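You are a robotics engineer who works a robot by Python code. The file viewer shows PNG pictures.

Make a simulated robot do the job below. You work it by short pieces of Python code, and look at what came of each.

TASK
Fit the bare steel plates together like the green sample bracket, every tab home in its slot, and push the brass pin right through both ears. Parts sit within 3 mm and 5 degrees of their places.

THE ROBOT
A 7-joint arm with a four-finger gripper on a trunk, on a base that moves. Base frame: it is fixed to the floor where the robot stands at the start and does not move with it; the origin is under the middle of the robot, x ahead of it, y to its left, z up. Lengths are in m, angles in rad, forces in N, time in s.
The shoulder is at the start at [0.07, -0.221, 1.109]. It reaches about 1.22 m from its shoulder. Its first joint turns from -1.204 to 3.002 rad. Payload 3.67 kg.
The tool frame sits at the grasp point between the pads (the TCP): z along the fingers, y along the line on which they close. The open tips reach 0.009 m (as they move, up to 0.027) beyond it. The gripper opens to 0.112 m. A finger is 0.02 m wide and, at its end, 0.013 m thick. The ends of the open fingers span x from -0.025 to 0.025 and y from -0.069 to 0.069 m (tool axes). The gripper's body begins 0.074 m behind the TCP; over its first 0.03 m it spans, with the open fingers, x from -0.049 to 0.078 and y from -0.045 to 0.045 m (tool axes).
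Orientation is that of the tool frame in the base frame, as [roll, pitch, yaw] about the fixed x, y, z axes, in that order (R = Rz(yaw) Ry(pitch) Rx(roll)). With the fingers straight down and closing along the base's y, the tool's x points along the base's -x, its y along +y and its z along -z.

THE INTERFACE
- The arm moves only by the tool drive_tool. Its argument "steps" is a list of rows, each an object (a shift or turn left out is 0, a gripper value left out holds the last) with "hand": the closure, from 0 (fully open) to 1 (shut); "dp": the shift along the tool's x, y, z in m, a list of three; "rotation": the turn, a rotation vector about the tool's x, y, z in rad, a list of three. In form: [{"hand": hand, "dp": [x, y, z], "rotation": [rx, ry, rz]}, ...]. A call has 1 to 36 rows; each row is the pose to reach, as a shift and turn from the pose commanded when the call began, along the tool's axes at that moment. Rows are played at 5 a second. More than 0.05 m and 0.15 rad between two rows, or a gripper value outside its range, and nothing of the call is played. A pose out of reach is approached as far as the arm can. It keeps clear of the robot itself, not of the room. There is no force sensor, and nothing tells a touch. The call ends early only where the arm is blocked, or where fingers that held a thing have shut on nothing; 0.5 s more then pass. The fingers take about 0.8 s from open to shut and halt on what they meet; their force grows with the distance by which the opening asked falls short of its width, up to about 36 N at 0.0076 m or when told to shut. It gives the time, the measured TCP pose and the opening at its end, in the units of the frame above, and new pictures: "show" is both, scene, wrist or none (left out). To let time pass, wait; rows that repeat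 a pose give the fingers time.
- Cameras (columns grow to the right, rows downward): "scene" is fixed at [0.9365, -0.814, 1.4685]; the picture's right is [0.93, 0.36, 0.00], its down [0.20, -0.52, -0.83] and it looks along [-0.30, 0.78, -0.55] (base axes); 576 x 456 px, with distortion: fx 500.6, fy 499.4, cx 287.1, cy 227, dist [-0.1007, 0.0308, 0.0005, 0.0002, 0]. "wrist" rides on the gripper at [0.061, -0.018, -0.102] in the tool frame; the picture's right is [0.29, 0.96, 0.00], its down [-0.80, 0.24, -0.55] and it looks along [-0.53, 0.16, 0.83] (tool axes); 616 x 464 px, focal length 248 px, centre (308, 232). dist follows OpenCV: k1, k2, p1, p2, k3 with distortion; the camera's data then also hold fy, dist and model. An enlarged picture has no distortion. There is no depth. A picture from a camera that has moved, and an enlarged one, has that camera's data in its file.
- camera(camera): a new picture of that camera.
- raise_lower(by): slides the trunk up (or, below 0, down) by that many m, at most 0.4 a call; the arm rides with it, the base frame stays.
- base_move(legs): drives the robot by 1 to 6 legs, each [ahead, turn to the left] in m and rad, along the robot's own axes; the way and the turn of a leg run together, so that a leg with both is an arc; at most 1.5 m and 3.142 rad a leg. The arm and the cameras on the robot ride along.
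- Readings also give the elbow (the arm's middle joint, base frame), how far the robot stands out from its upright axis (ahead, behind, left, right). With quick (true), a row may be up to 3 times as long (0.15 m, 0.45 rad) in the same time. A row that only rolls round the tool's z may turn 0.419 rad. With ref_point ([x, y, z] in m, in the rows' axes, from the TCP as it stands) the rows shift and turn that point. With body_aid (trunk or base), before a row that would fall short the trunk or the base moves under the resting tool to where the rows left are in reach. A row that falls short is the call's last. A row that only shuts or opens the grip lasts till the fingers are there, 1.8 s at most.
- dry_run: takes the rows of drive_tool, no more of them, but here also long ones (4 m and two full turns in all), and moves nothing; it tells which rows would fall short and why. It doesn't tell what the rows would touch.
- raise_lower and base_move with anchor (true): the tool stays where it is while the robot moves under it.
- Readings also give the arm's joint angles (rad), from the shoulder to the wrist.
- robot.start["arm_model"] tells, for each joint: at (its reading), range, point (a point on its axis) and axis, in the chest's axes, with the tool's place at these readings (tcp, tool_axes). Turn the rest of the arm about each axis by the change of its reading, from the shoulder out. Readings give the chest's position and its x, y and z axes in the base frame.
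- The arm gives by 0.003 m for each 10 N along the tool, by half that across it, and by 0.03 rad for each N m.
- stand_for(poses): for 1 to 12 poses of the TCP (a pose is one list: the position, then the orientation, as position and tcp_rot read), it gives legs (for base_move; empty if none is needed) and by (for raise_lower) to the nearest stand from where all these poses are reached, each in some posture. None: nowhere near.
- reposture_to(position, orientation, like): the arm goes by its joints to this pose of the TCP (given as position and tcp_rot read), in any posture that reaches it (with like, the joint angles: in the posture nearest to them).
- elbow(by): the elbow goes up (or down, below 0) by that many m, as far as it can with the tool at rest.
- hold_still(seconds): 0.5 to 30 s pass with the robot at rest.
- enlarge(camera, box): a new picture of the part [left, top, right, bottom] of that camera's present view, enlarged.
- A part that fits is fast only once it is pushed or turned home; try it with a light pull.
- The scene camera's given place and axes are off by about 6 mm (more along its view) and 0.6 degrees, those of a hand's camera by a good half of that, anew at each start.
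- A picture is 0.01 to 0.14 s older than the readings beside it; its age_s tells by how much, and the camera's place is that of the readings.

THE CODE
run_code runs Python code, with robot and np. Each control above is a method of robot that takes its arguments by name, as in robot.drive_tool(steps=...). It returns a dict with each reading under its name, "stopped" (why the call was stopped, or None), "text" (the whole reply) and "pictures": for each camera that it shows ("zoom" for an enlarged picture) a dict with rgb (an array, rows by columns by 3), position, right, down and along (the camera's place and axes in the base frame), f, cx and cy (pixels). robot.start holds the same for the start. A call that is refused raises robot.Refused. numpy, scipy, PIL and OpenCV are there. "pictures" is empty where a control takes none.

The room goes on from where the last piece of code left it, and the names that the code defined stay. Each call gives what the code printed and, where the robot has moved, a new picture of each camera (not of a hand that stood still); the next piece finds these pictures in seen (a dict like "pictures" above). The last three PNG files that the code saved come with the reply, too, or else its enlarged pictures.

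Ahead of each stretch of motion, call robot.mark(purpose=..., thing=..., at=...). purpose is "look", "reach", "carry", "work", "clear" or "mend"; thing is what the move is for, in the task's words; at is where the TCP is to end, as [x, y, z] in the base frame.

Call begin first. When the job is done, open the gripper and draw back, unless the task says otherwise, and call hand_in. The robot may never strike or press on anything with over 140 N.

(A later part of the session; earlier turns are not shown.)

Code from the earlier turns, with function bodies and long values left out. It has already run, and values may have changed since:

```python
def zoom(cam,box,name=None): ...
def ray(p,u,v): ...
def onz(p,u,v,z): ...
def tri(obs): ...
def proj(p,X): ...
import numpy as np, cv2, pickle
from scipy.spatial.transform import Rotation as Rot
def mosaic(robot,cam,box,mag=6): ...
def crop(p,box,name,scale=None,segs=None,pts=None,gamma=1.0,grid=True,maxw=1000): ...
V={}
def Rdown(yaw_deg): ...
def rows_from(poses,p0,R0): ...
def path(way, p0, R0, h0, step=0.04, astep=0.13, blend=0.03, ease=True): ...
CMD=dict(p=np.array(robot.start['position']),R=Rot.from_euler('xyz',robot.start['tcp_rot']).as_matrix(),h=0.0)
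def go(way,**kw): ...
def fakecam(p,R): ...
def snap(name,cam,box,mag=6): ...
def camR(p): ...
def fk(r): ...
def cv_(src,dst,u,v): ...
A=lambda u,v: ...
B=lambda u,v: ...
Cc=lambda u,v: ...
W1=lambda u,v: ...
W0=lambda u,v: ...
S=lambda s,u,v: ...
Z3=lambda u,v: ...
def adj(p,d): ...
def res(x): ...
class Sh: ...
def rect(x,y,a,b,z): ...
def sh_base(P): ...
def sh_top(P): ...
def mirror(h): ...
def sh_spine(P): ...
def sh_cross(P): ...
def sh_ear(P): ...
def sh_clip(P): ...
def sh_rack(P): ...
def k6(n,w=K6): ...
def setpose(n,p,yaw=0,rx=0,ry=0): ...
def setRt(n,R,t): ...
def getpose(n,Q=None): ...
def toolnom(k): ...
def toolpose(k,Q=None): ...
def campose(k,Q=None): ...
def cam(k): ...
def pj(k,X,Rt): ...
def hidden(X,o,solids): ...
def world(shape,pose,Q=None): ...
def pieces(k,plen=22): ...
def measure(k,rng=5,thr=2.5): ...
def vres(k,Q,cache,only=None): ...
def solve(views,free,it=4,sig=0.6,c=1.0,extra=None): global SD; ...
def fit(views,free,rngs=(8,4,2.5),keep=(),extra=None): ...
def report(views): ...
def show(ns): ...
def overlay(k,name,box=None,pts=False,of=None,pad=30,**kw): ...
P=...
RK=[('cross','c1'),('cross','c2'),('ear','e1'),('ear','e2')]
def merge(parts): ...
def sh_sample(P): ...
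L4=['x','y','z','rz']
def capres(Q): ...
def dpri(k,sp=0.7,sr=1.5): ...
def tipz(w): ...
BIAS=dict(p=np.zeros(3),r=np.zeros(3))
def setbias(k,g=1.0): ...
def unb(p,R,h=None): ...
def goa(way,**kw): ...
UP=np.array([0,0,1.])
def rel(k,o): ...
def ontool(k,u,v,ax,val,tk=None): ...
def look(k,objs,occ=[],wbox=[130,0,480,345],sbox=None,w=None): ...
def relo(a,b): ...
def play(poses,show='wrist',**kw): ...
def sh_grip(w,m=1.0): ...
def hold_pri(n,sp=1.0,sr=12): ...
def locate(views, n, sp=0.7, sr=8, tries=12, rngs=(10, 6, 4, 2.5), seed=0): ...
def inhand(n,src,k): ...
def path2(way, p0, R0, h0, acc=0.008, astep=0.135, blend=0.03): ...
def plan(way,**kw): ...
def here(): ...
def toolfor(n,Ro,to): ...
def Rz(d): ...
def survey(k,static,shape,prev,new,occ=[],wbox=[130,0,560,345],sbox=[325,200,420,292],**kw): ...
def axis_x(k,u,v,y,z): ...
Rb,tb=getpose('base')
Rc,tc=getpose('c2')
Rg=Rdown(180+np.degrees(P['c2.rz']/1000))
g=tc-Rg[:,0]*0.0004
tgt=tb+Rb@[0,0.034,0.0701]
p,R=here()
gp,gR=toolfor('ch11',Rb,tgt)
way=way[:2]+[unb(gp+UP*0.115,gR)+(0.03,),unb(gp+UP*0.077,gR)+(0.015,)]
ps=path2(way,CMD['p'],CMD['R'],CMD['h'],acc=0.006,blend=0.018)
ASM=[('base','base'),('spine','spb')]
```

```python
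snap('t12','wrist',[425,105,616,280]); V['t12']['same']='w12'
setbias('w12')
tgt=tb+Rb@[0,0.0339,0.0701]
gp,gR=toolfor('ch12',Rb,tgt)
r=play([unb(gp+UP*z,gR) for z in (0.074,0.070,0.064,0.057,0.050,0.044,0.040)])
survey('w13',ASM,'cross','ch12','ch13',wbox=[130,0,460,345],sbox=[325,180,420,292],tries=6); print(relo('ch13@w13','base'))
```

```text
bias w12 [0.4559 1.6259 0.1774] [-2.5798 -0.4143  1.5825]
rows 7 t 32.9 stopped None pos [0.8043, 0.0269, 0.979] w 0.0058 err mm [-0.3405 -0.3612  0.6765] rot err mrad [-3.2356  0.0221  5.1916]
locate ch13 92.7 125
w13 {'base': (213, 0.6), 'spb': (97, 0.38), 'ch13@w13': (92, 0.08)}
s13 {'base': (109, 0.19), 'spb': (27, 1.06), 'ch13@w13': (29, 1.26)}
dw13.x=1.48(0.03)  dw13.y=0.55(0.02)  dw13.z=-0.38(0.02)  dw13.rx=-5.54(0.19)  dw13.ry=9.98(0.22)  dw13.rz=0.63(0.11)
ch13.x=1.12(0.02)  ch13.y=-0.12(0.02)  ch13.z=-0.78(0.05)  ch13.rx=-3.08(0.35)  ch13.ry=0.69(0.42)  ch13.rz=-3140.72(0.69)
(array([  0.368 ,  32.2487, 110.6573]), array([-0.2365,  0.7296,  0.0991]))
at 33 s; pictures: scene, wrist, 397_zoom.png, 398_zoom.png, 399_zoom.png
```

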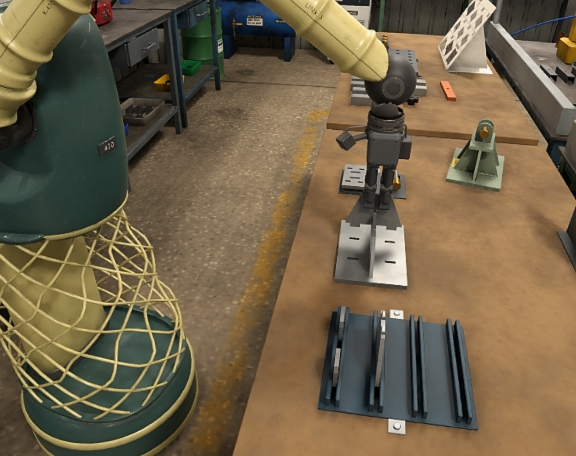

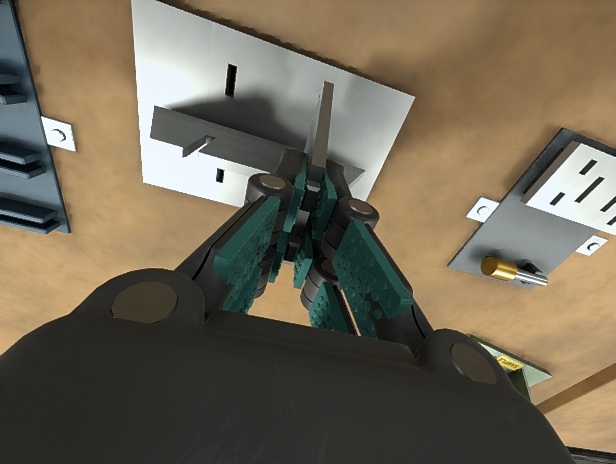

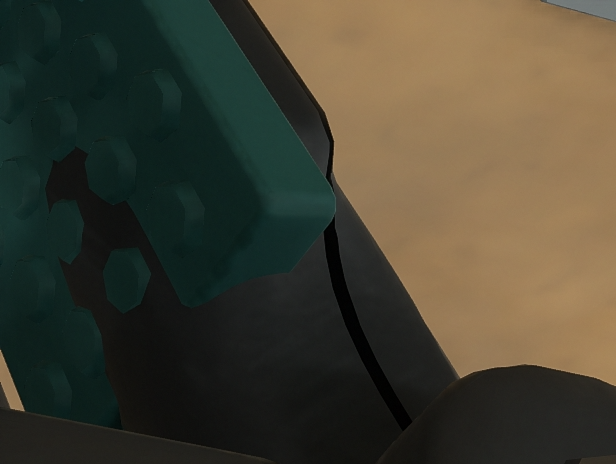

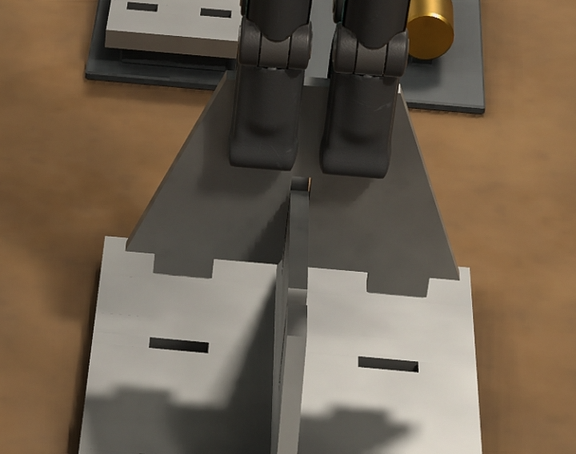

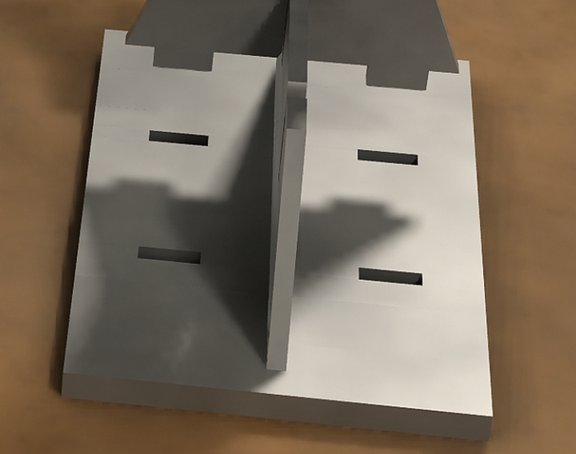

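```python
def resurvey(k,static,loose,held=None,tries=10,occ=[]):
    s='s'+k[1:]; vs=[k,s] if s in V else [k]; rest=list(loose)+([held] if held else [])
    for n in k6('d'+k): P[n]=0
    for v in vs: V[v].update(objs=list(static),occ=list(occ)+rest)
    fit([k],k6('d'+k),rngs=(20,12,8,4,2.5))
    for v in vs: V[v].update(objs=list(static)+rest,occ=list(occ))
    ns=[o[1].split('@')[0] for o in rest]
    for n in ns: locate(vs,n,tries=tries,sp=0.5,sr=6)
    fit(vs,k6('d'+k)+sum([k6(n) for n in ns],[]),rngs=(2.5,)); report(vs); show(k6('d'+k))
    for o in rest: print(o[1],relo(o[1],'base'))
    if held: show(k6(ns[-1]))
setRt('spb13',*getpose('spb'))
resurvey('w13',[('base','base')],[('spine','spb13')],('cross','ch13@w13'))
resurvey('w12',[('base','base')],[('spine','spb')],('cross','ch12@w12'))
overlay('w13','a.png',[0,0,9999,9999],maxw=1100,gamma=0.8);overlay('s13','b.png',[0,0,9999,9999],maxw=1000,gamma=0.8)
```

```text
locate spb13 124.7 134
locate ch13 120.7 130
w13 {'base': (218, 0.03), 'spb13': (97, 0.05), 'ch13@w13': (92, 0.08)}
s13 {'base': (109, 0.19), 'spb13': (35, 0.07), 'ch13@w13': (35, 0.09)}
dw13.x=0.22(0.03)  dw13.y=0.08(0.06)  dw13.z=-0.55(0.03)  dw13.rx=-1.52(0.39)  dw13.ry=-1.04(0.30)  dw13.rz=0.47(0.10)
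spb13 (array([-1.1121, -0.202 , 70.0715]), array([-0.8305, -0.0005, 90.0328]))
ch13@w13 (array([ -0.9505,  32.052 , 110.4743]), array([-0.138 ,  0.0561,  0.0946]))
ch13.x=1.12(0.02)  ch13.y=-0.12(0.02)  ch13.z=-0.77(0.04)  ch13.rx=-3.04(0.34)  ch13.ry=0.54(0.40)  ch13.rz=-3140.67(0.69)
locate spb 142.9 152
locate ch12 116.5 134
w12 {'base': (211, 0.06), 'spb': (91, 0.06), 'ch12@w12': (94, 0.14)}
s12 {'base': (125, 0.21), 'spb': (42, 0.08), 'ch12@w12': (40, 0.16)}
dw12.x=1.06(0.05)  dw12.y=1.22(0.08)  dw12.z=0.37(0.04)  dw12.rx=0.45(0.48)  dw12.ry=0.25(0.31)  dw12.rz=-0.51(0.11)
spb (array([-0.1137, -0.1919, 70.0555]), array([-0.003 ,  0.009 , 90.0471]))
ch12@w12 (array([  0.9593,  35.2819, 147.0322]), array([-0.1499,  0.0706,  0.0861]))
ch12.x=1.14(0.02)  ch12.y=-0.12(0.02)  ch12.z=-0.73(0.04)  ch12.rx=-3.15(0.32)  ch12.ry=0.55(0.42)  ch12.rz=-3140.49(0.56)
a.png origin (0, 0) scale 0.5314
b.png origin (0, 0) scale 1.4728
at 33 s; pictures: a.png, b.png
```

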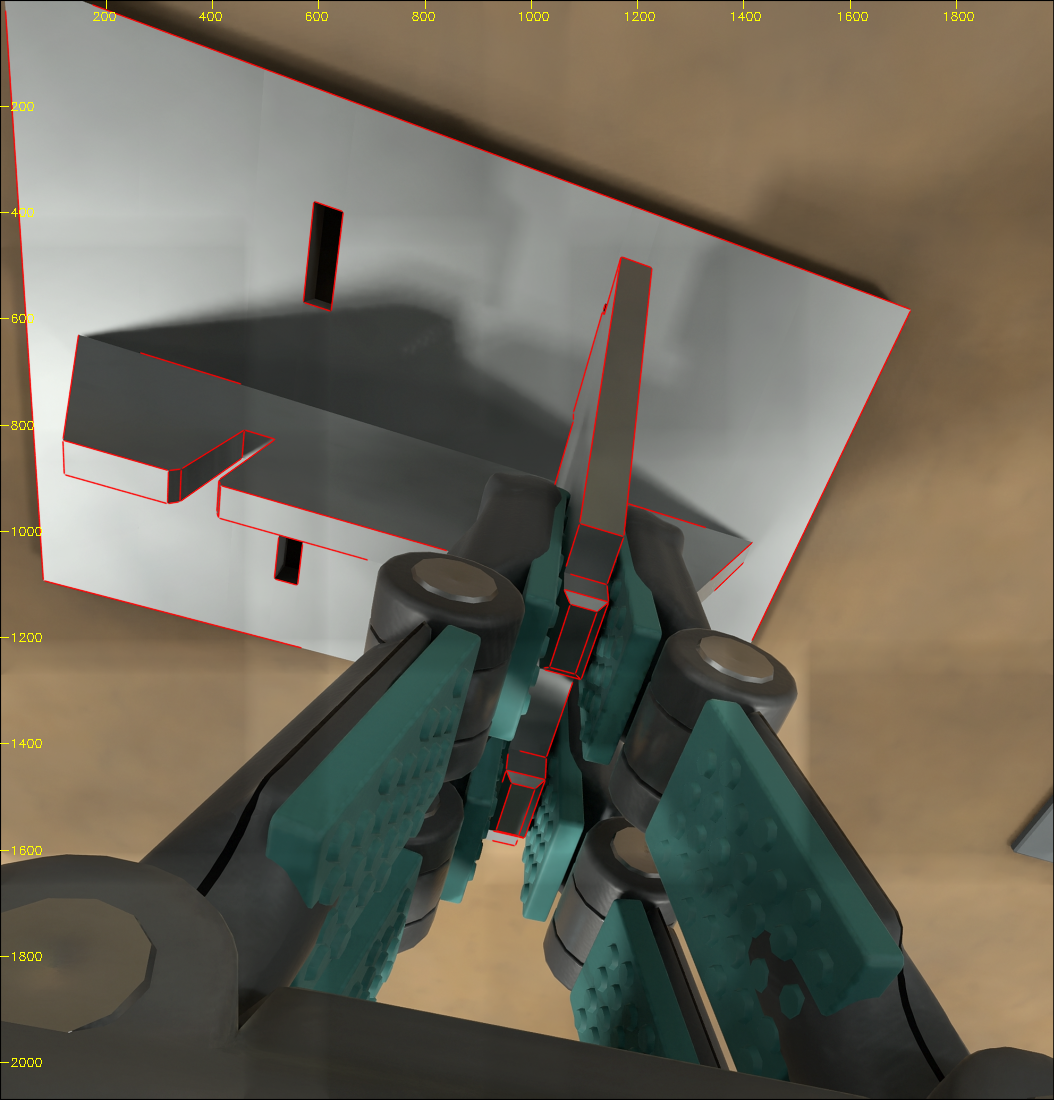

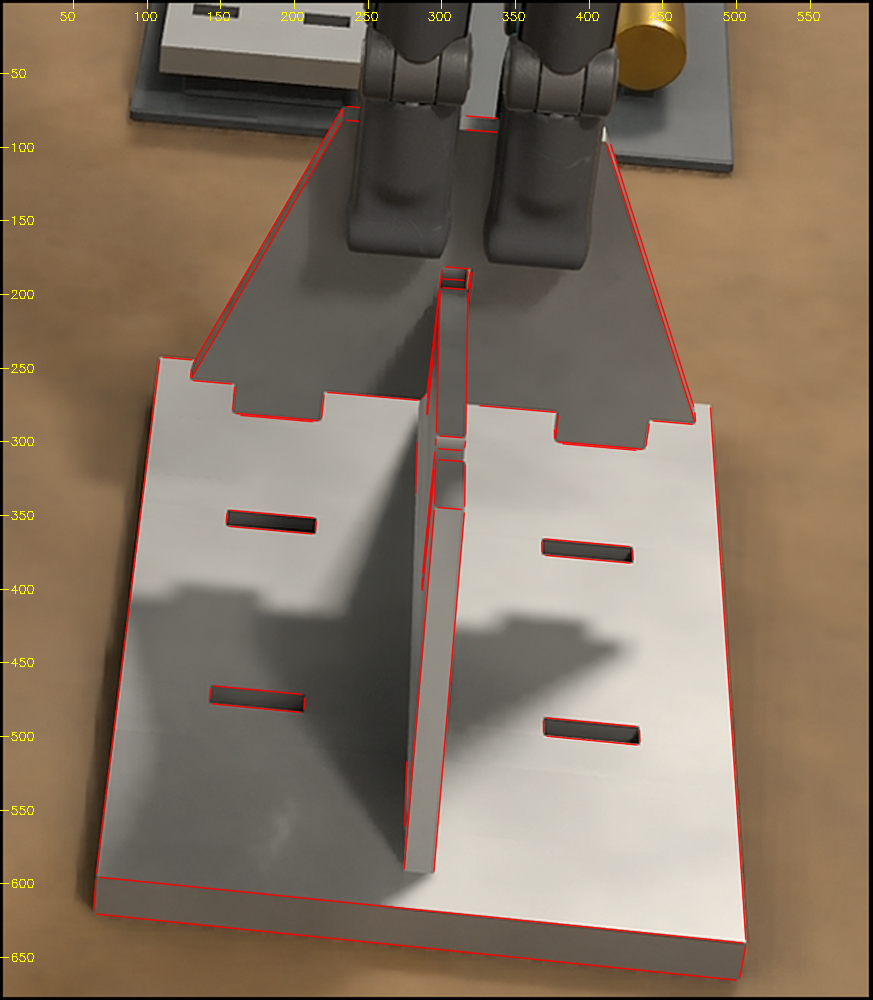

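```python
def biasof(k):
    R,t=toolpose(k); return (t-V[k]['cp'])*1000,Rot.from_matrix(R@V[k]['cR'].T).as_rotvec()*1000
for k in ['w%d'%i for i in range(5,14)]: print(k,*biasof(k))
setbias('w13'); BIAS['p'][1]+=0.0001
gp,gR=toolfor('ch13',Rb,tgt)
r=play([unb(gp+UP*z,gR) for z in (0.0385,0.0365,0.0345,0.032,0.028,0.022,0.016,0.012)])
def survey2(k,static,loose,shape,prev,new,wbox=[130,0,460,345],sbox=[325,180,420,292],tries=8,occ=[]):
    setRt(new,*getpose(prev)); look(k,static,wbox=wbox,sbox=sbox); resurvey(k,static,loose,(shape,new+'@'+k),tries=tries,occ=occ); print('bias',*biasof(k))
BS=[('base','base')]
setRt('spn',*getpose('spb'))
survey2('w14',BS,[('spine','spn')],'cross','ch13','ch14')
overlay('s14','b.png',[0,0,9999,9999],maxw=1000,gamma=0.8)
```

```text
w5 [-0.6979  0.1692  1.184 ] [-0.2668 -2.763   1.3767]
w6 [-0.467  -0.173   0.6151] [ 0.1531 -2.0012  1.2533]
w7 [-0.3827  0.1806  0.1574] [-2.0343 -1.628  -4.9537]
w8 [-0.6632  0.0033  1.325 ] [-2.2555 -3.908  -3.5944]
w9 [-0.1816  0.329   0.2665] [-2.9787 -1.0649 -2.6703]
w10 [ 0.7472 -0.7093 -0.177 ] [-0.9519 -2.9841  1.3081]
w11 [ 0.0299 -0.0452  0.5591] [ 0.3738 -2.504   2.5195]
w12 [0.4309 1.663  0.15  ] [-2.8099 -0.5527  1.6391]
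w13 [-0.1196 -0.38    0.5961] [-5.2492  0.0547  3.4126]
bias w13 [-0.1196 -0.38    0.5961] [-5.2492  0.0547  3.4126]
rows 8 t 34.9 stopped None pos [0.8057, 0.0292, 0.9504] w 0.0058 err mm [0.5055 0.0398 0.45  ] rot err mrad [ 1.0707  1.898  -2.1487]
locate spn 103.9 114
locate ch14 141.1 151
w14 {'base': (177, 0.05), 'spn': (78, 0.1), 'ch14@w14': (100, 0.09)}
s14 {'base': (101, 0.18), 'spn': (35, 0.06), 'ch14@w14': (47, 0.07)}
dw14.x=0.85(0.03)  dw14.y=1.00(0.05)  dw14.z=-0.40(0.02)  dw14.rx=0.45(0.46)  dw14.ry=-0.63(0.37)  dw14.rz=-0.97(0.11)
spn (array([ 0.1594,  0.1033, 70.033 ]), array([ 0.1993, -0.0043, 89.9473]))
ch14@w14 (array([ 0.4784, 33.8637, 82.2685]), array([ 0.3609,  0.1601, -0.4305]))
ch14.x=1.13(0.02)  ch14.y=-0.11(0.02)  ch14.z=-0.76(0.04)  ch14.rx=-3.19(0.32)  ch14.ry=0.62(0.39)  ch14.rz=-3141.01(0.51)
bias [ 0.3642 -0.2205  0.7475] [ 0.538   4.0176 -3.7558]
b.png origin (0, 0) scale 1.4728
at 35 s; pictures: scene, wrist, b.png
```

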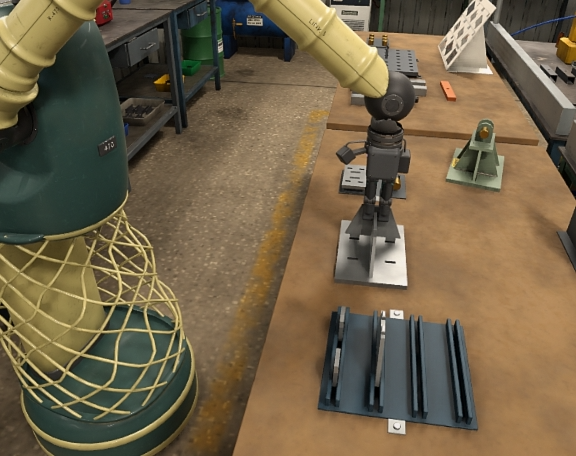

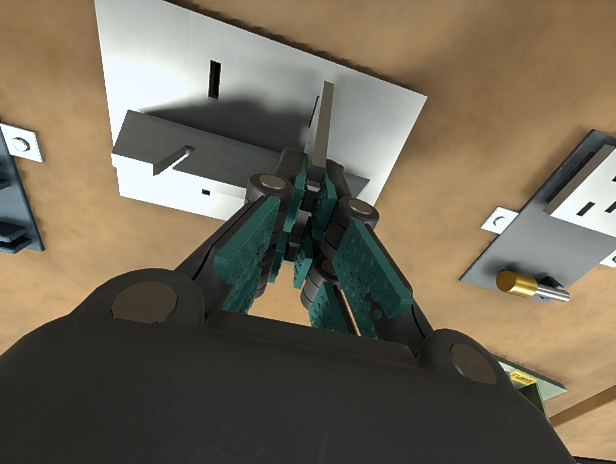

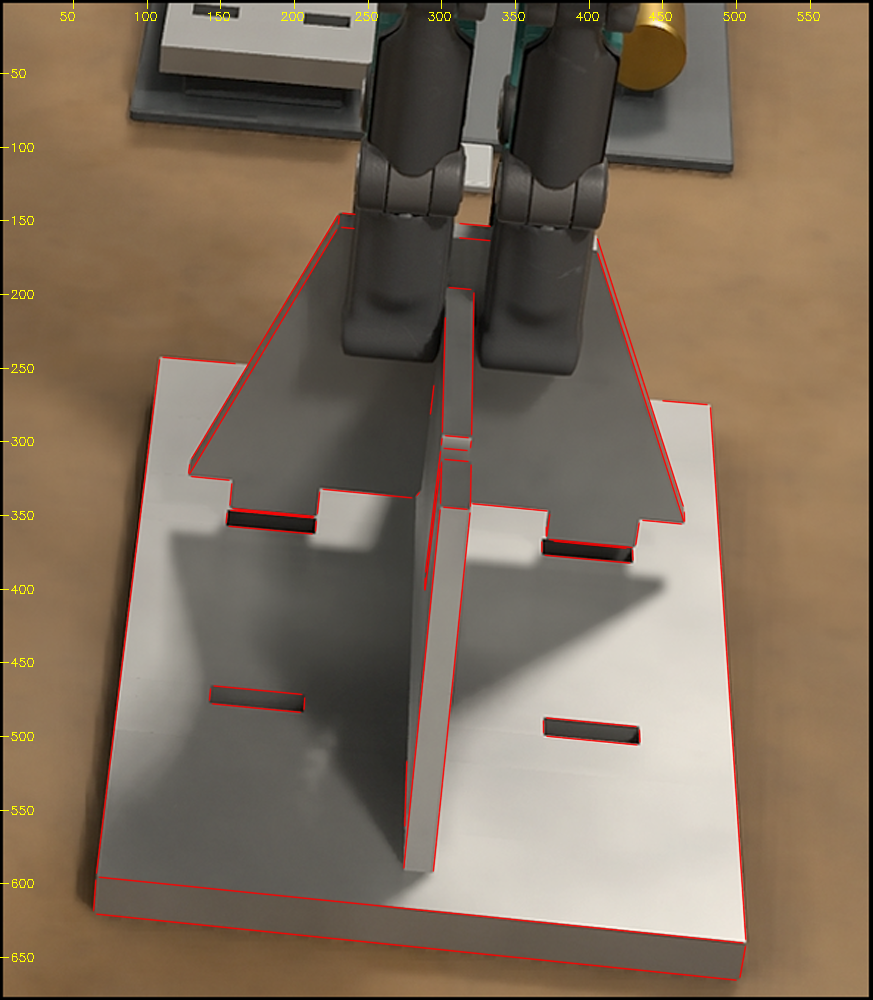

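```python
setbias('w14',0.5)
gp,gR=toolfor('ch14',Rb,tb+Rb@[0,0.034,0.0701])
robot.mark(purpose='work',thing='first steel cross plate',at=gp.tolist())
r=play([unb(gp+UP*z,gR) for z in (0.010,0.008,0.0055,0.0025,-0.001,-0.004)])
survey2('w15',BS,[('spine','spn')],'cross','ch14','ch15')
overlay('s15','b.png',[0,0,9999,9999],maxw=900,gamma=0.8)
```

```text
bias w14 [ 0.3642 -0.2205  0.7475] [ 0.538   4.0176 -3.7558]
rows 6 t 36.3 stopped None pos [0.8056, 0.0287, 0.9385] w 0.0058 err mm [ 0.6636 -0.5387  4.6389] rot err mrad [-3.4351 -0.6298  2.9094]
locate spn 103.6 118
locate ch15 119.2 125
w15 {'base': (174, 0.04), 'spn': (82, 0.11), 'ch15@w15': (85, 0.08)}
s15 {'base': (94, 0.19), 'spn': (35, 0.06), 'ch15@w15': (40, 0.04)}
dw15.x=0.57(0.03)  dw15.y=1.32(0.04)  dw15.z=-0.61(0.02)  dw15.rx=-1.22(0.46)  dw15.ry=0.36(0.37)  dw15.rz=-0.95(0.11)
spn (array([ 0.1413,  0.0236, 70.0007]), array([ 0.025 , -0.0179, 89.8214]))
ch15@w15 (array([ 0.2757, 34.3182, 70.007 ]), array([-0.0704, -0.0126,  0.0467]))
ch15.x=1.06(0.02)  ch15.y=-0.11(0.02)  ch15.z=-0.78(0.05)  ch15.rx=-3.05(0.54)  ch15.ry=2.84(0.56)  ch15.rz=-3141.21(0.68)
bias [0.2605 0.1097 4.6068] [-3.1982 -0.6364  0.8378]
b.png origin (0, 0) scale 1.3255
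at 36 s; pictures: scene, wrist, b.png
```

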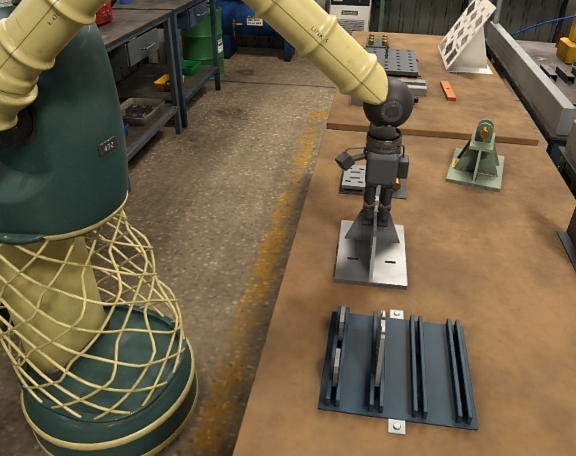

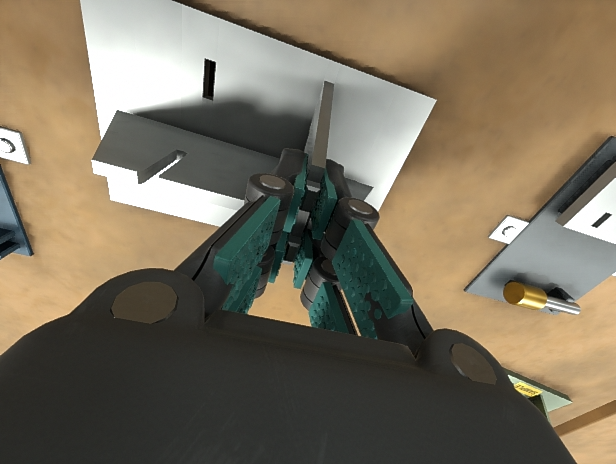

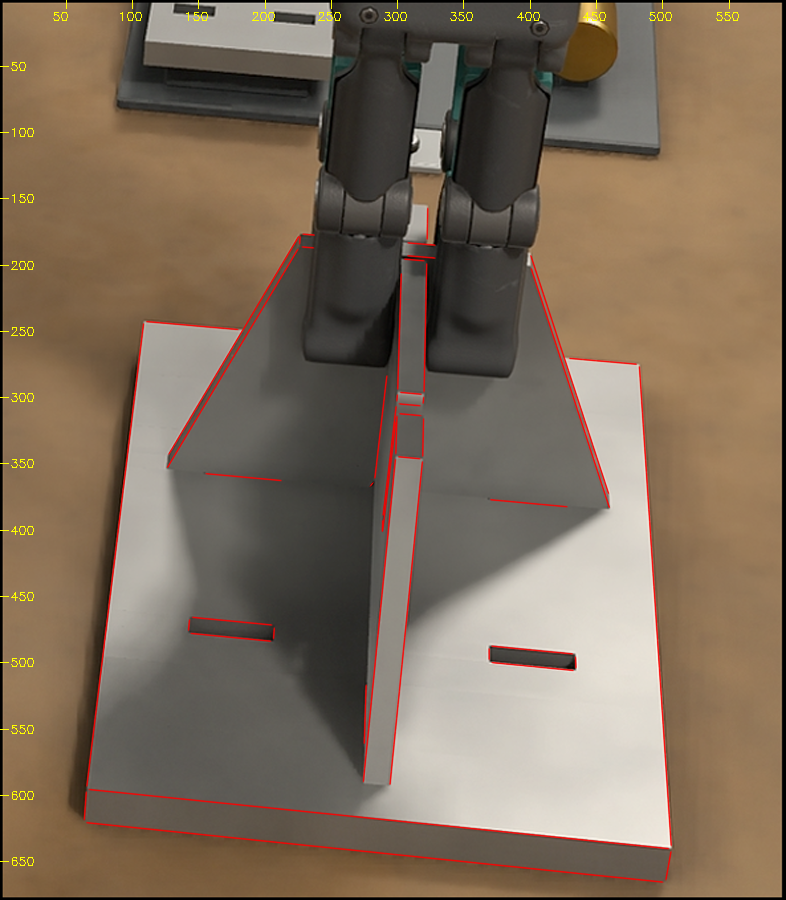

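```python
setRt('cA',*getpose('ch15@w15'))
robot.mark(purpose='clear',thing='first steel cross plate',at=(gp+UP*0.06).tolist())
r=play([unb(gp,gR),unb(gp,gR,0.78)],show='none')
Rc,tc=getpose('c1'); Rg=Rdown(180+np.degrees(P['c1.rz']/1000)); g=tc-Rg[:,0]*0.0004
robot.mark(purpose='reach',thing='second steel cross plate',at=g.tolist())
def steady(): BIAS['p']=np.array([0,-0.00005,0.00058]);BIAS['r']=np.array([-0.001,-0.001,0.0])
steady()
ps=plan([(gp+UP*0.028,gR,None,0.010),(gp+UP*0.07,gR,None,0.03),(g+UP*0.065,Rg,None,0.045),(g,Rg,None,0.015)],acc=0.008,blend=0.02); r=play(ps)
R1=[('cross','c1'),('ear','e1'),('ear','e2')]
look('w16',R1,[('rack','rack')],wbox=[230,0,560,345]); fit(['w16'],k6('dw16'),rngs=(20,12,8,4,2.5)); report(['w16']); print(rel('w16','c1'),biasof('w16'))
overlay('w16','a.png',[0,0,9999,9999],maxw=900,gamma=0.8)
```

```text
rows 2 t 37.1 stopped None pos [0.8071, 0.03, 0.9386] w 0.0247 err mm [2.1636 0.7613 0.7389] rot err mrad [-3.8444  1.3278  2.9128]
rows 23 t 42.2 stopped None pos [0.8821, -0.2758, 0.9411] w 0.0247 err mm [ 0.0574 -0.2369  1.1177] rot err mrad [-6.0245 -1.348  -3.3912]
w16 {'c1': (200, 0.09), 'e1': (86, 0.13)}
(array([0.1154, 0.3817, 0.2523]), array([ -0.1017,  -0.2324, 179.7405])) (array([-0.3212, -0.4014,  0.8325]), array([-4.8602,  0.581 , -4.5282]))
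a.png origin (0, 0) scale 0.4348
at 42 s; pictures: scene, wrist, a.png
```

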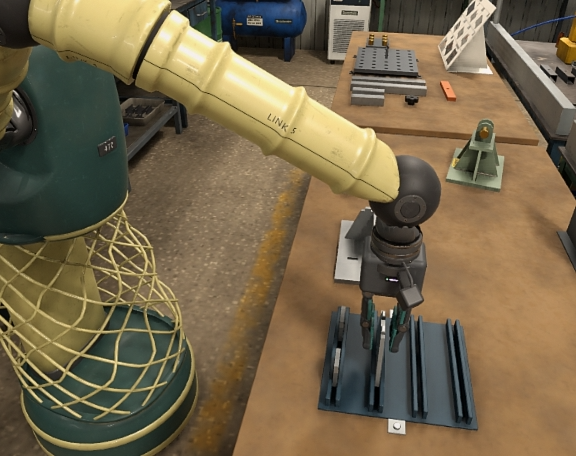

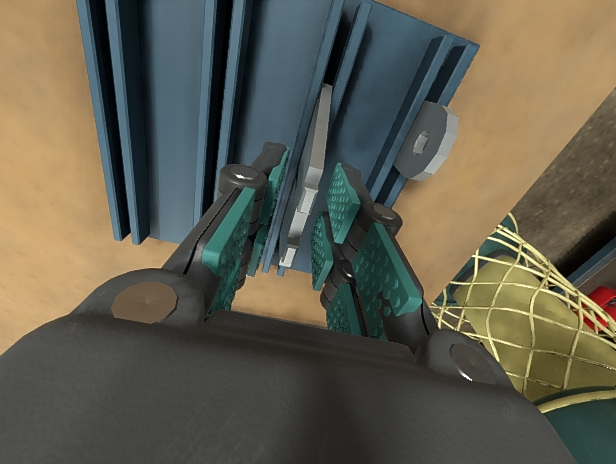

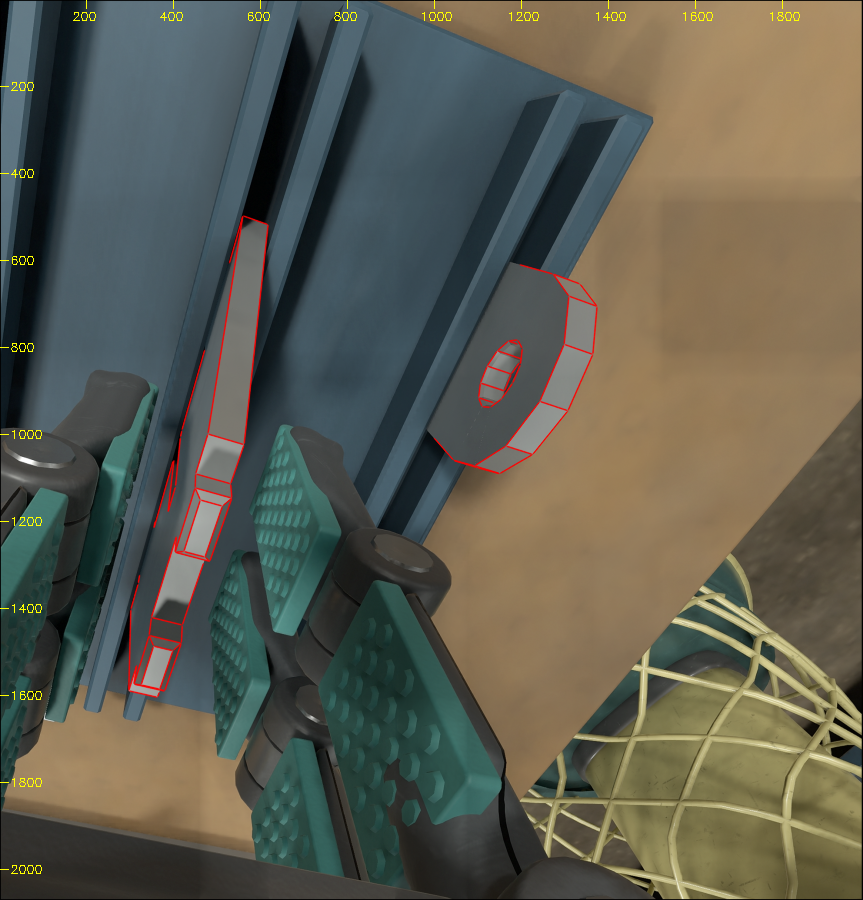

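```python
r=play([(CMD['p'],CMD['R'],1.0)])
inhand('ch0','c1','w16'); P['ch0.y']=-0.1;P['ch0.rz']=3142;P['ch0.rx']=0; show(k6('ch0'))
tgt=tb+Rb@[0,-0.034,0.0700]
gp,gR=toolfor('ch0',Rb,tgt)
robot.mark(purpose='carry',thing='second steel cross plate',at=gp.tolist())
p,R=here()
r=play(plan([(p+UP*0.028,R,None,0.006),(p+UP*0.108,R,None,0.025),(gp+UP*0.112,gR,None,0.03),(gp+UP*0.075,gR,None,0.012)],acc=0.006,blend=0.018))
setRt('cAn',*getpose('cA'))
survey2('w17',BS,[('spine','spn'),('cross','cAn')],'cross','ch0','ch17',sbox=[325,170,420,292],tries=15)
overlay('w17','a.png',[0,0,9999,9999],maxw=900,gamma=0.8);overlay('s17','b.png',[0,0,9999,9999],maxw=900,gamma=0.8)
```

```text
rows 1 t 42.7 stopped None pos [0.8825, -0.276, 0.9407] w 0.006 err mm [ 0.4574 -0.4369  0.7177] rot err mrad [-5.0421 -1.1616 -3.3913]
ch0.x=0.11(0.00)  ch0.y=-0.10(0.00)  ch0.z=-0.25(0.00)  ch0.rx=0.00(0.00)  ch0.ry=-4.05(0.00)  ch0.rz=3142.00(0.00)
rows 25 t 48.0 stopped None pos [0.8182, -0.0376, 1.0136] w 0.006 err mm [0.2878 0.1294 1.2515] rot err mrad [-3.319  -2.5586  3.9219]
locate spn 86.0 93
locate cAn 97.9 103
locate ch17 126.0 139
w17 {'base': (163, 0.03), 'spn': (62, 0.07), 'cAn': (90, 0.06), 'ch17@w17': (99, 0.08)}
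s17 {'base': (94, 0.26), 'spn': (30, 0.06), 'cAn': (13, 0.06), 'ch17@w17': (39, 0.11)}
dw17.x=-0.44(0.06)  dw17.y=-0.10(0.07)  dw17.z=1.02(0.03)  dw17.rx=-1.37(0.39)  dw17.ry=0.55(0.38)  dw17.rz=0.62(0.14)
spn (array([ 0.1122,  0.0424, 70.0004]), array([ 0.0061,  0.0198, 89.846 ]))
cAn (array([ 0.2943, 34.2065, 70.07  ]), array([-0.0253, -0.0015,  0.0583]))
ch17@w17 (array([  0.936 , -33.9983, 145.1977]), array([-0.6275, -0.086 ,  0.2141]))
ch17.x=-0.14(0.02)  ch17.y=-0.23(0.02)  ch17.z=0.03(0.05)  ch17.rx=-7.47(0.31)  ch17.ry=-4.38(0.41)  ch17.rz=-3140.64(0.47)
bias [ 0.6916 -0.0358  0.501 ] [-4.1634 -2.8632  3.1898]
a.png origin (0, 0) scale 0.4348
b.png origin (0, 0) scale 1.2162
at 48 s; pictures: scene, wrist, a.png, b.png
```

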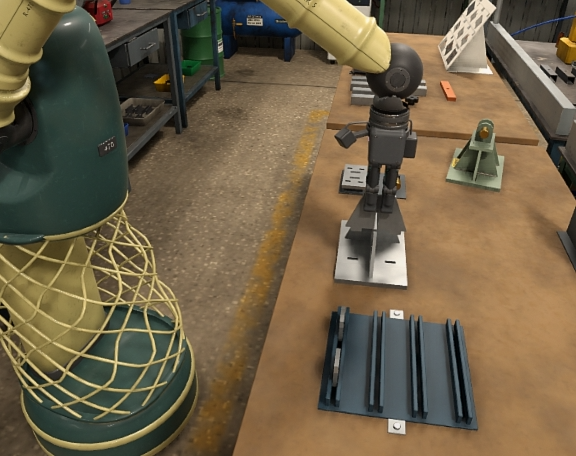

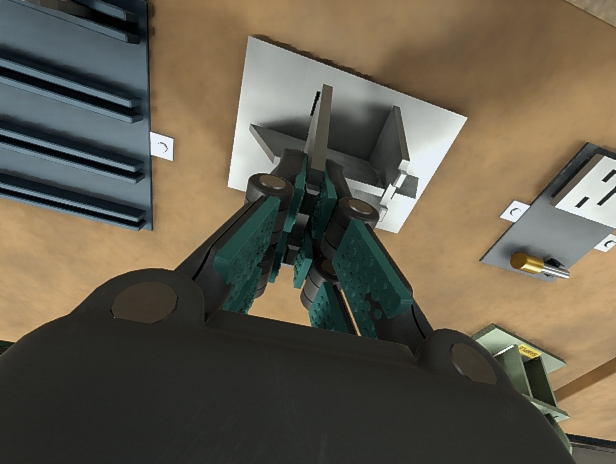

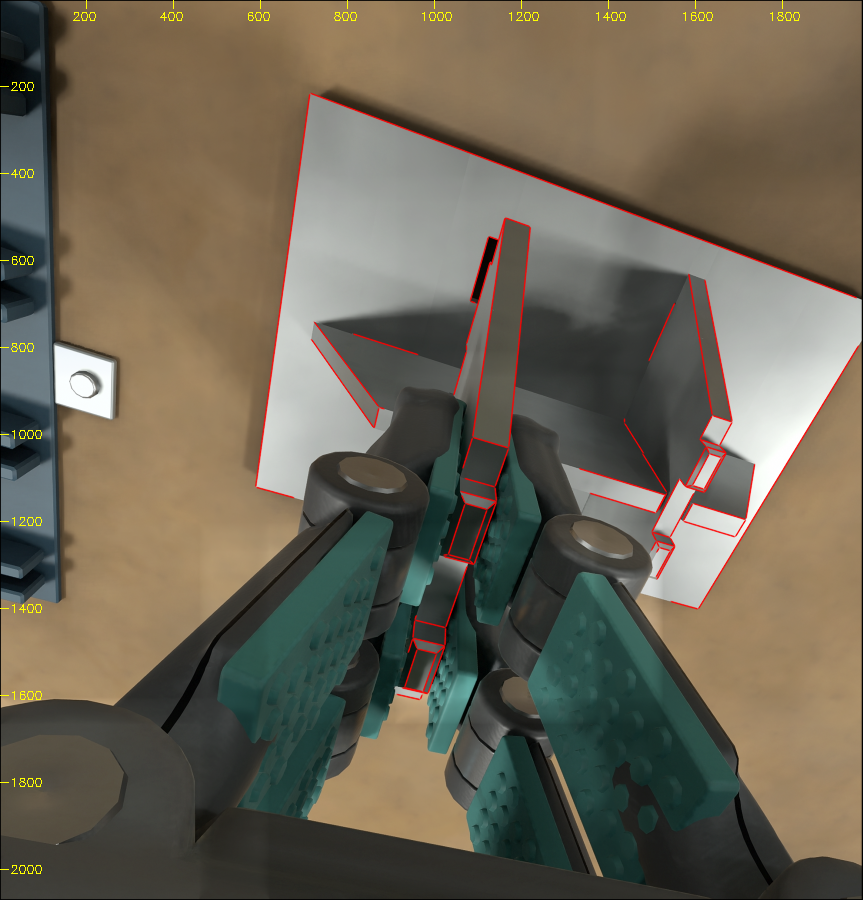

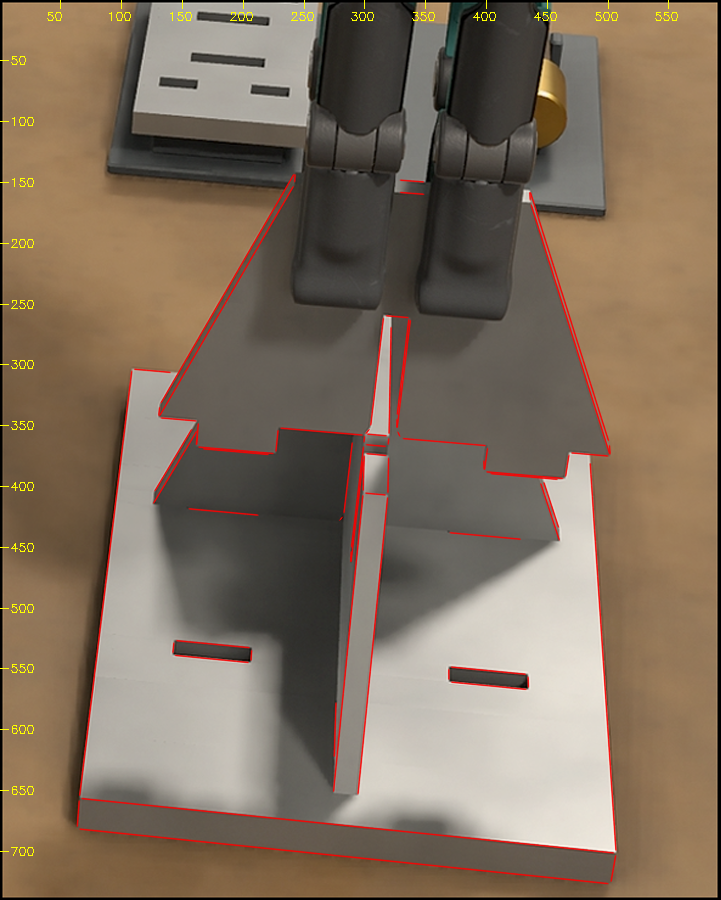

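```python
snap('t17','wrist',[470,135,616,290]); V['t17']['same']='w17'
setbias('w17',0.4)
gp,gR=toolfor('ch17',Rb,tgt)
r=play([unb(gp+UP*z,gR) for z in (0.072,0.068,0.062,0.055,0.048,0.042,0.038,0.0355,0.033,0.030)])
survey2('w18',BS,[('spine','spn'),('cross','cAn')],'cross','ch17','ch18')
e,a=relo('ch18@w18','base')
if abs(e[2]-100)<1.0 and abs(e[1]+34)<0.9 and abs(e[0])<0.9:
    setbias('w18',0.4); gp,gR=toolfor('ch18',Rb,tgt)
    robot.mark(purpose='work',thing='second steel cross plate',at=gp.tolist())
    r=play([unb(gp+UP*z,gR) for z in (0.026,0.020,0.014,0.0105,0.008,0.0055,0.0025,-0.001,-0.004)])
    survey2('w19',BS,[('spine','spn'),('cross','cAn')],'cross','ch18','ch19'); k='19'
else: k='18'
overlay('w'+k,'a.png',[0,0,9999,9999],maxw=900,gamma=0.8);overlay('s'+k,'b.png',[0,0,9999,9999],maxw=900,gamma=0.8)
```

```text
bias w17 [ 0.6916 -0.0358  0.501 ] [-4.1634 -2.8632  3.1898]
rows 10 t 50.5 stopped None pos [0.8175, -0.0374, 0.9689] w 0.006 err mm [0.09   0.5126 1.7989] rot err mrad [-5.2109 -1.7159 -2.2841]
locate spn 85.4 88
locate cAn 114.7 121
locate ch18 147.2 160
w18 {'base': (143, 0.03), 'spn': (63, 0.08), 'cAn': (102, 0.08), 'ch18@w18': (105, 0.08)}
s18 {'base': (94, 0.21), 'spn': (25, 0.05), 'cAn': (19, 0.04), 'ch18@w18': (51, 0.09)}
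dw18.x=-0.20(0.05)  dw18.y=1.67(0.05)  dw18.z=0.83(0.03)  dw18.rx=0.33(0.41)  dw18.ry=-0.58(0.48)  dw18.rz=0.30(0.13)
spn (array([ 0.0063, -0.0462, 70.0015]), array([ 0.0058, -0.0059, 89.7894]))
cAn (array([ 0.2104, 34.1865, 70.046 ]), array([ 0.0327, -0.0295,  0.0273]))
ch18@w18 (array([ -0.2656, -34.1293,  99.4668]), array([-0.0966,  0.0064, -0.3017]))
ch18.x=-0.15(0.02)  ch18.y=-0.23(0.01)  ch18.z=0.01(0.05)  ch18.rx=-7.50(0.30)  ch18.ry=-4.25(0.39)  ch18.rz=-3140.97(0.46)
bias [ 0.0383 -0.2238  0.0278] [-3.8906 -2.0939 -3.6613]
bias w18 [ 0.0383 -0.2238  0.0278] [-3.8906 -2.0939 -3.6613]
rows 9 t 52.4 stopped None pos [0.8172, -0.0375, 0.9375] w 0.006 err mm [-0.3021  0.3401  4.1784] rot err mrad [-5.913  -1.7365 -2.5852]
locate spn 92.0 95
locate cAn 118.1 127
locate ch19 119.0 124
w19 {'base': (148, 0.04), 'spn': (63, 0.07), 'cAn': (95, 0.08), 'ch19@w19': (86, 0.06)}
s19 {'base': (81, 0.19), 'spn': (32, 0.04), 'cAn': (31, 0.09), 'ch19@w19': (37, 0.04)}
dw19.x=0.60(0.04)  dw19.y=1.01(0.04)  dw19.z=0.32(0.03)  dw19.rx=-1.31(0.47)  dw19.ry=-0.03(0.55)  dw19.rz=-0.30(0.12)
spn (array([ 0.1239,  0.2822, 70.0491]), array([ 0.0111,  0.011 , 89.8601]))
cAn (array([ 0.2418, 34.2246, 70.0599]), array([0.0058, 0.008 , 0.017 ]))
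ch19@w19 (array([  0.334 , -33.5366,  70.0622]), array([-0.3136,  0.0254, -0.2603]))
ch19.x=-0.12(0.02)  ch19.y=-0.31(0.02)  ch19.z=0.01(0.05)  ch19.rx=-10.91(0.54)  ch19.ry=-5.02(0.56)  ch19.rz=-3140.97(0.64)
bias [0.4535 0.3275 4.407 ] [-5.1819 -1.1041 -5.2267]
a.png origin (0, 0) scale 0.4348
b.png origin (0, 0) scale 1.3255
at 52 s; pictures: scene, wrist, a.png, b.png
```

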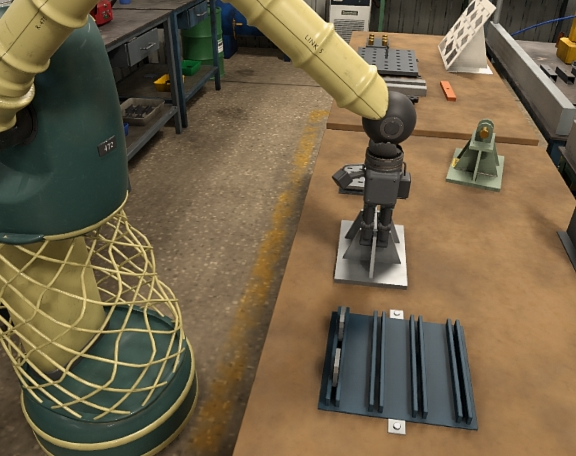

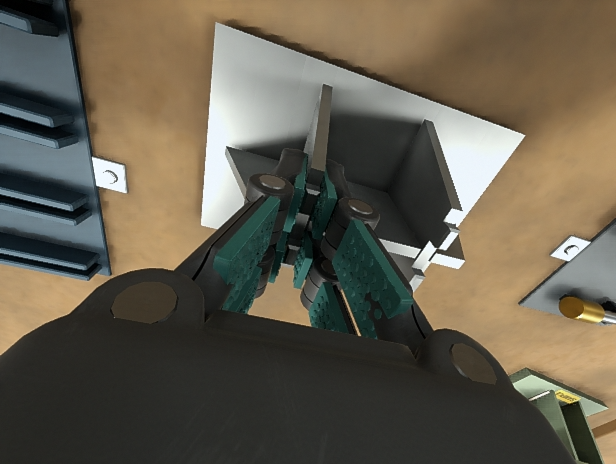

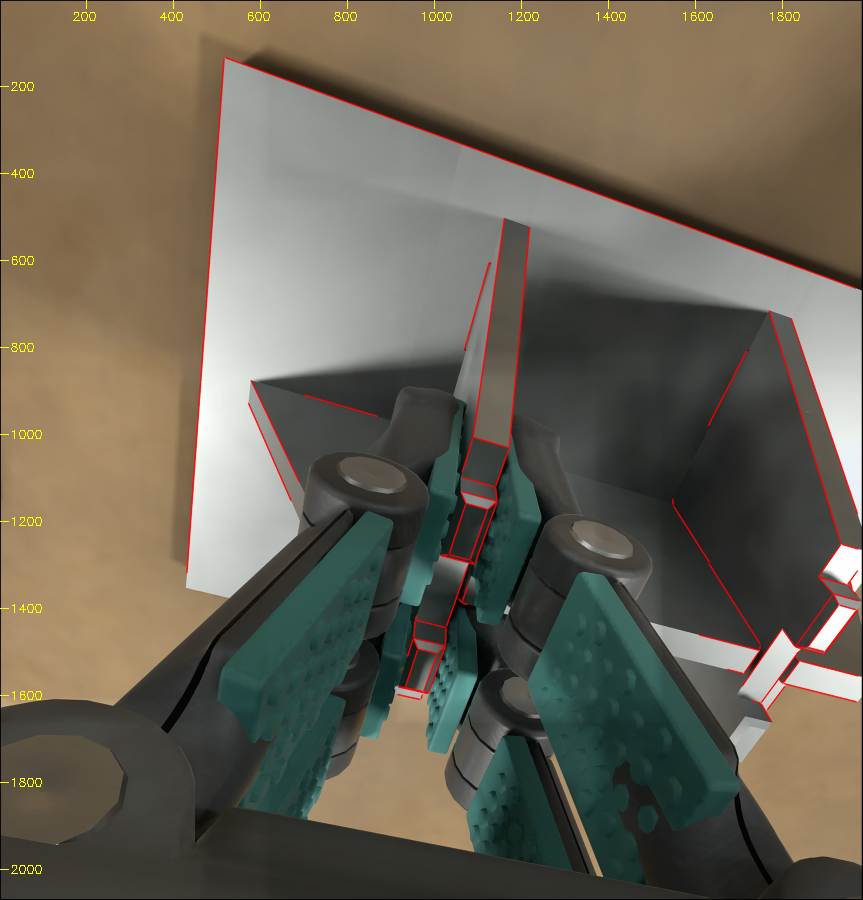

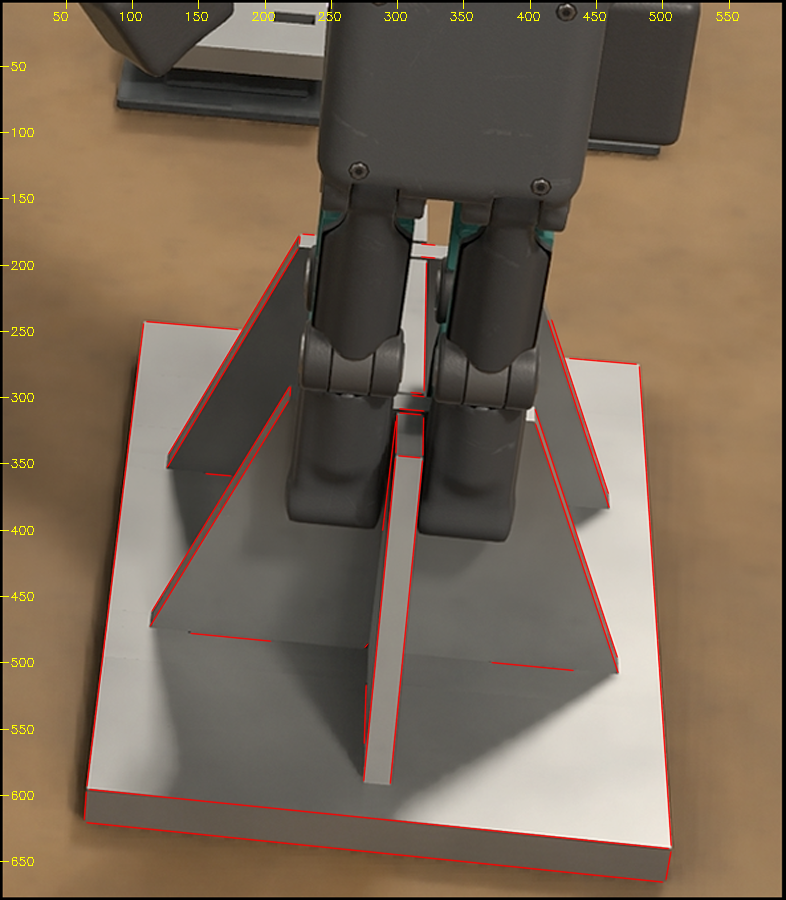

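```python
setRt('cBn',*getpose('ch19@w19'))
for k in ('t12','t17'): V[k].update(objs=[('top','top')])
fit(['t12','t17','s0','w0'],k6('top',L4),rngs=(6,4,2.5),keep=['s0','w0']); report(['t12','t17']); show(k6('top',L4))
overlay('t12','a.png',[0,0,9999,9999],maxw=1150,gamma=0.7)
crop(V['t12'],[190,730,640,1000],'b.png',2.5,gamma=0.7)
crop(V['s0'],[500,360,620,530],'c.png',5,gamma=0.7)
```

```text
t12 {'top': (172, 0.14)}
t17 {'top': (89, 0.08)}
top.x=706.30(0.01)  top.y=270.86(0.04)  top.z=879.67(0.04)  top.rz=188.61(0.29)
a.png origin (0, 0) scale 1.0017
b.png origin (190, 730) scale 2.5
c.png origin (500, 360) scale 5
at 52 s; pictures: a.png, b.png, c.png
```

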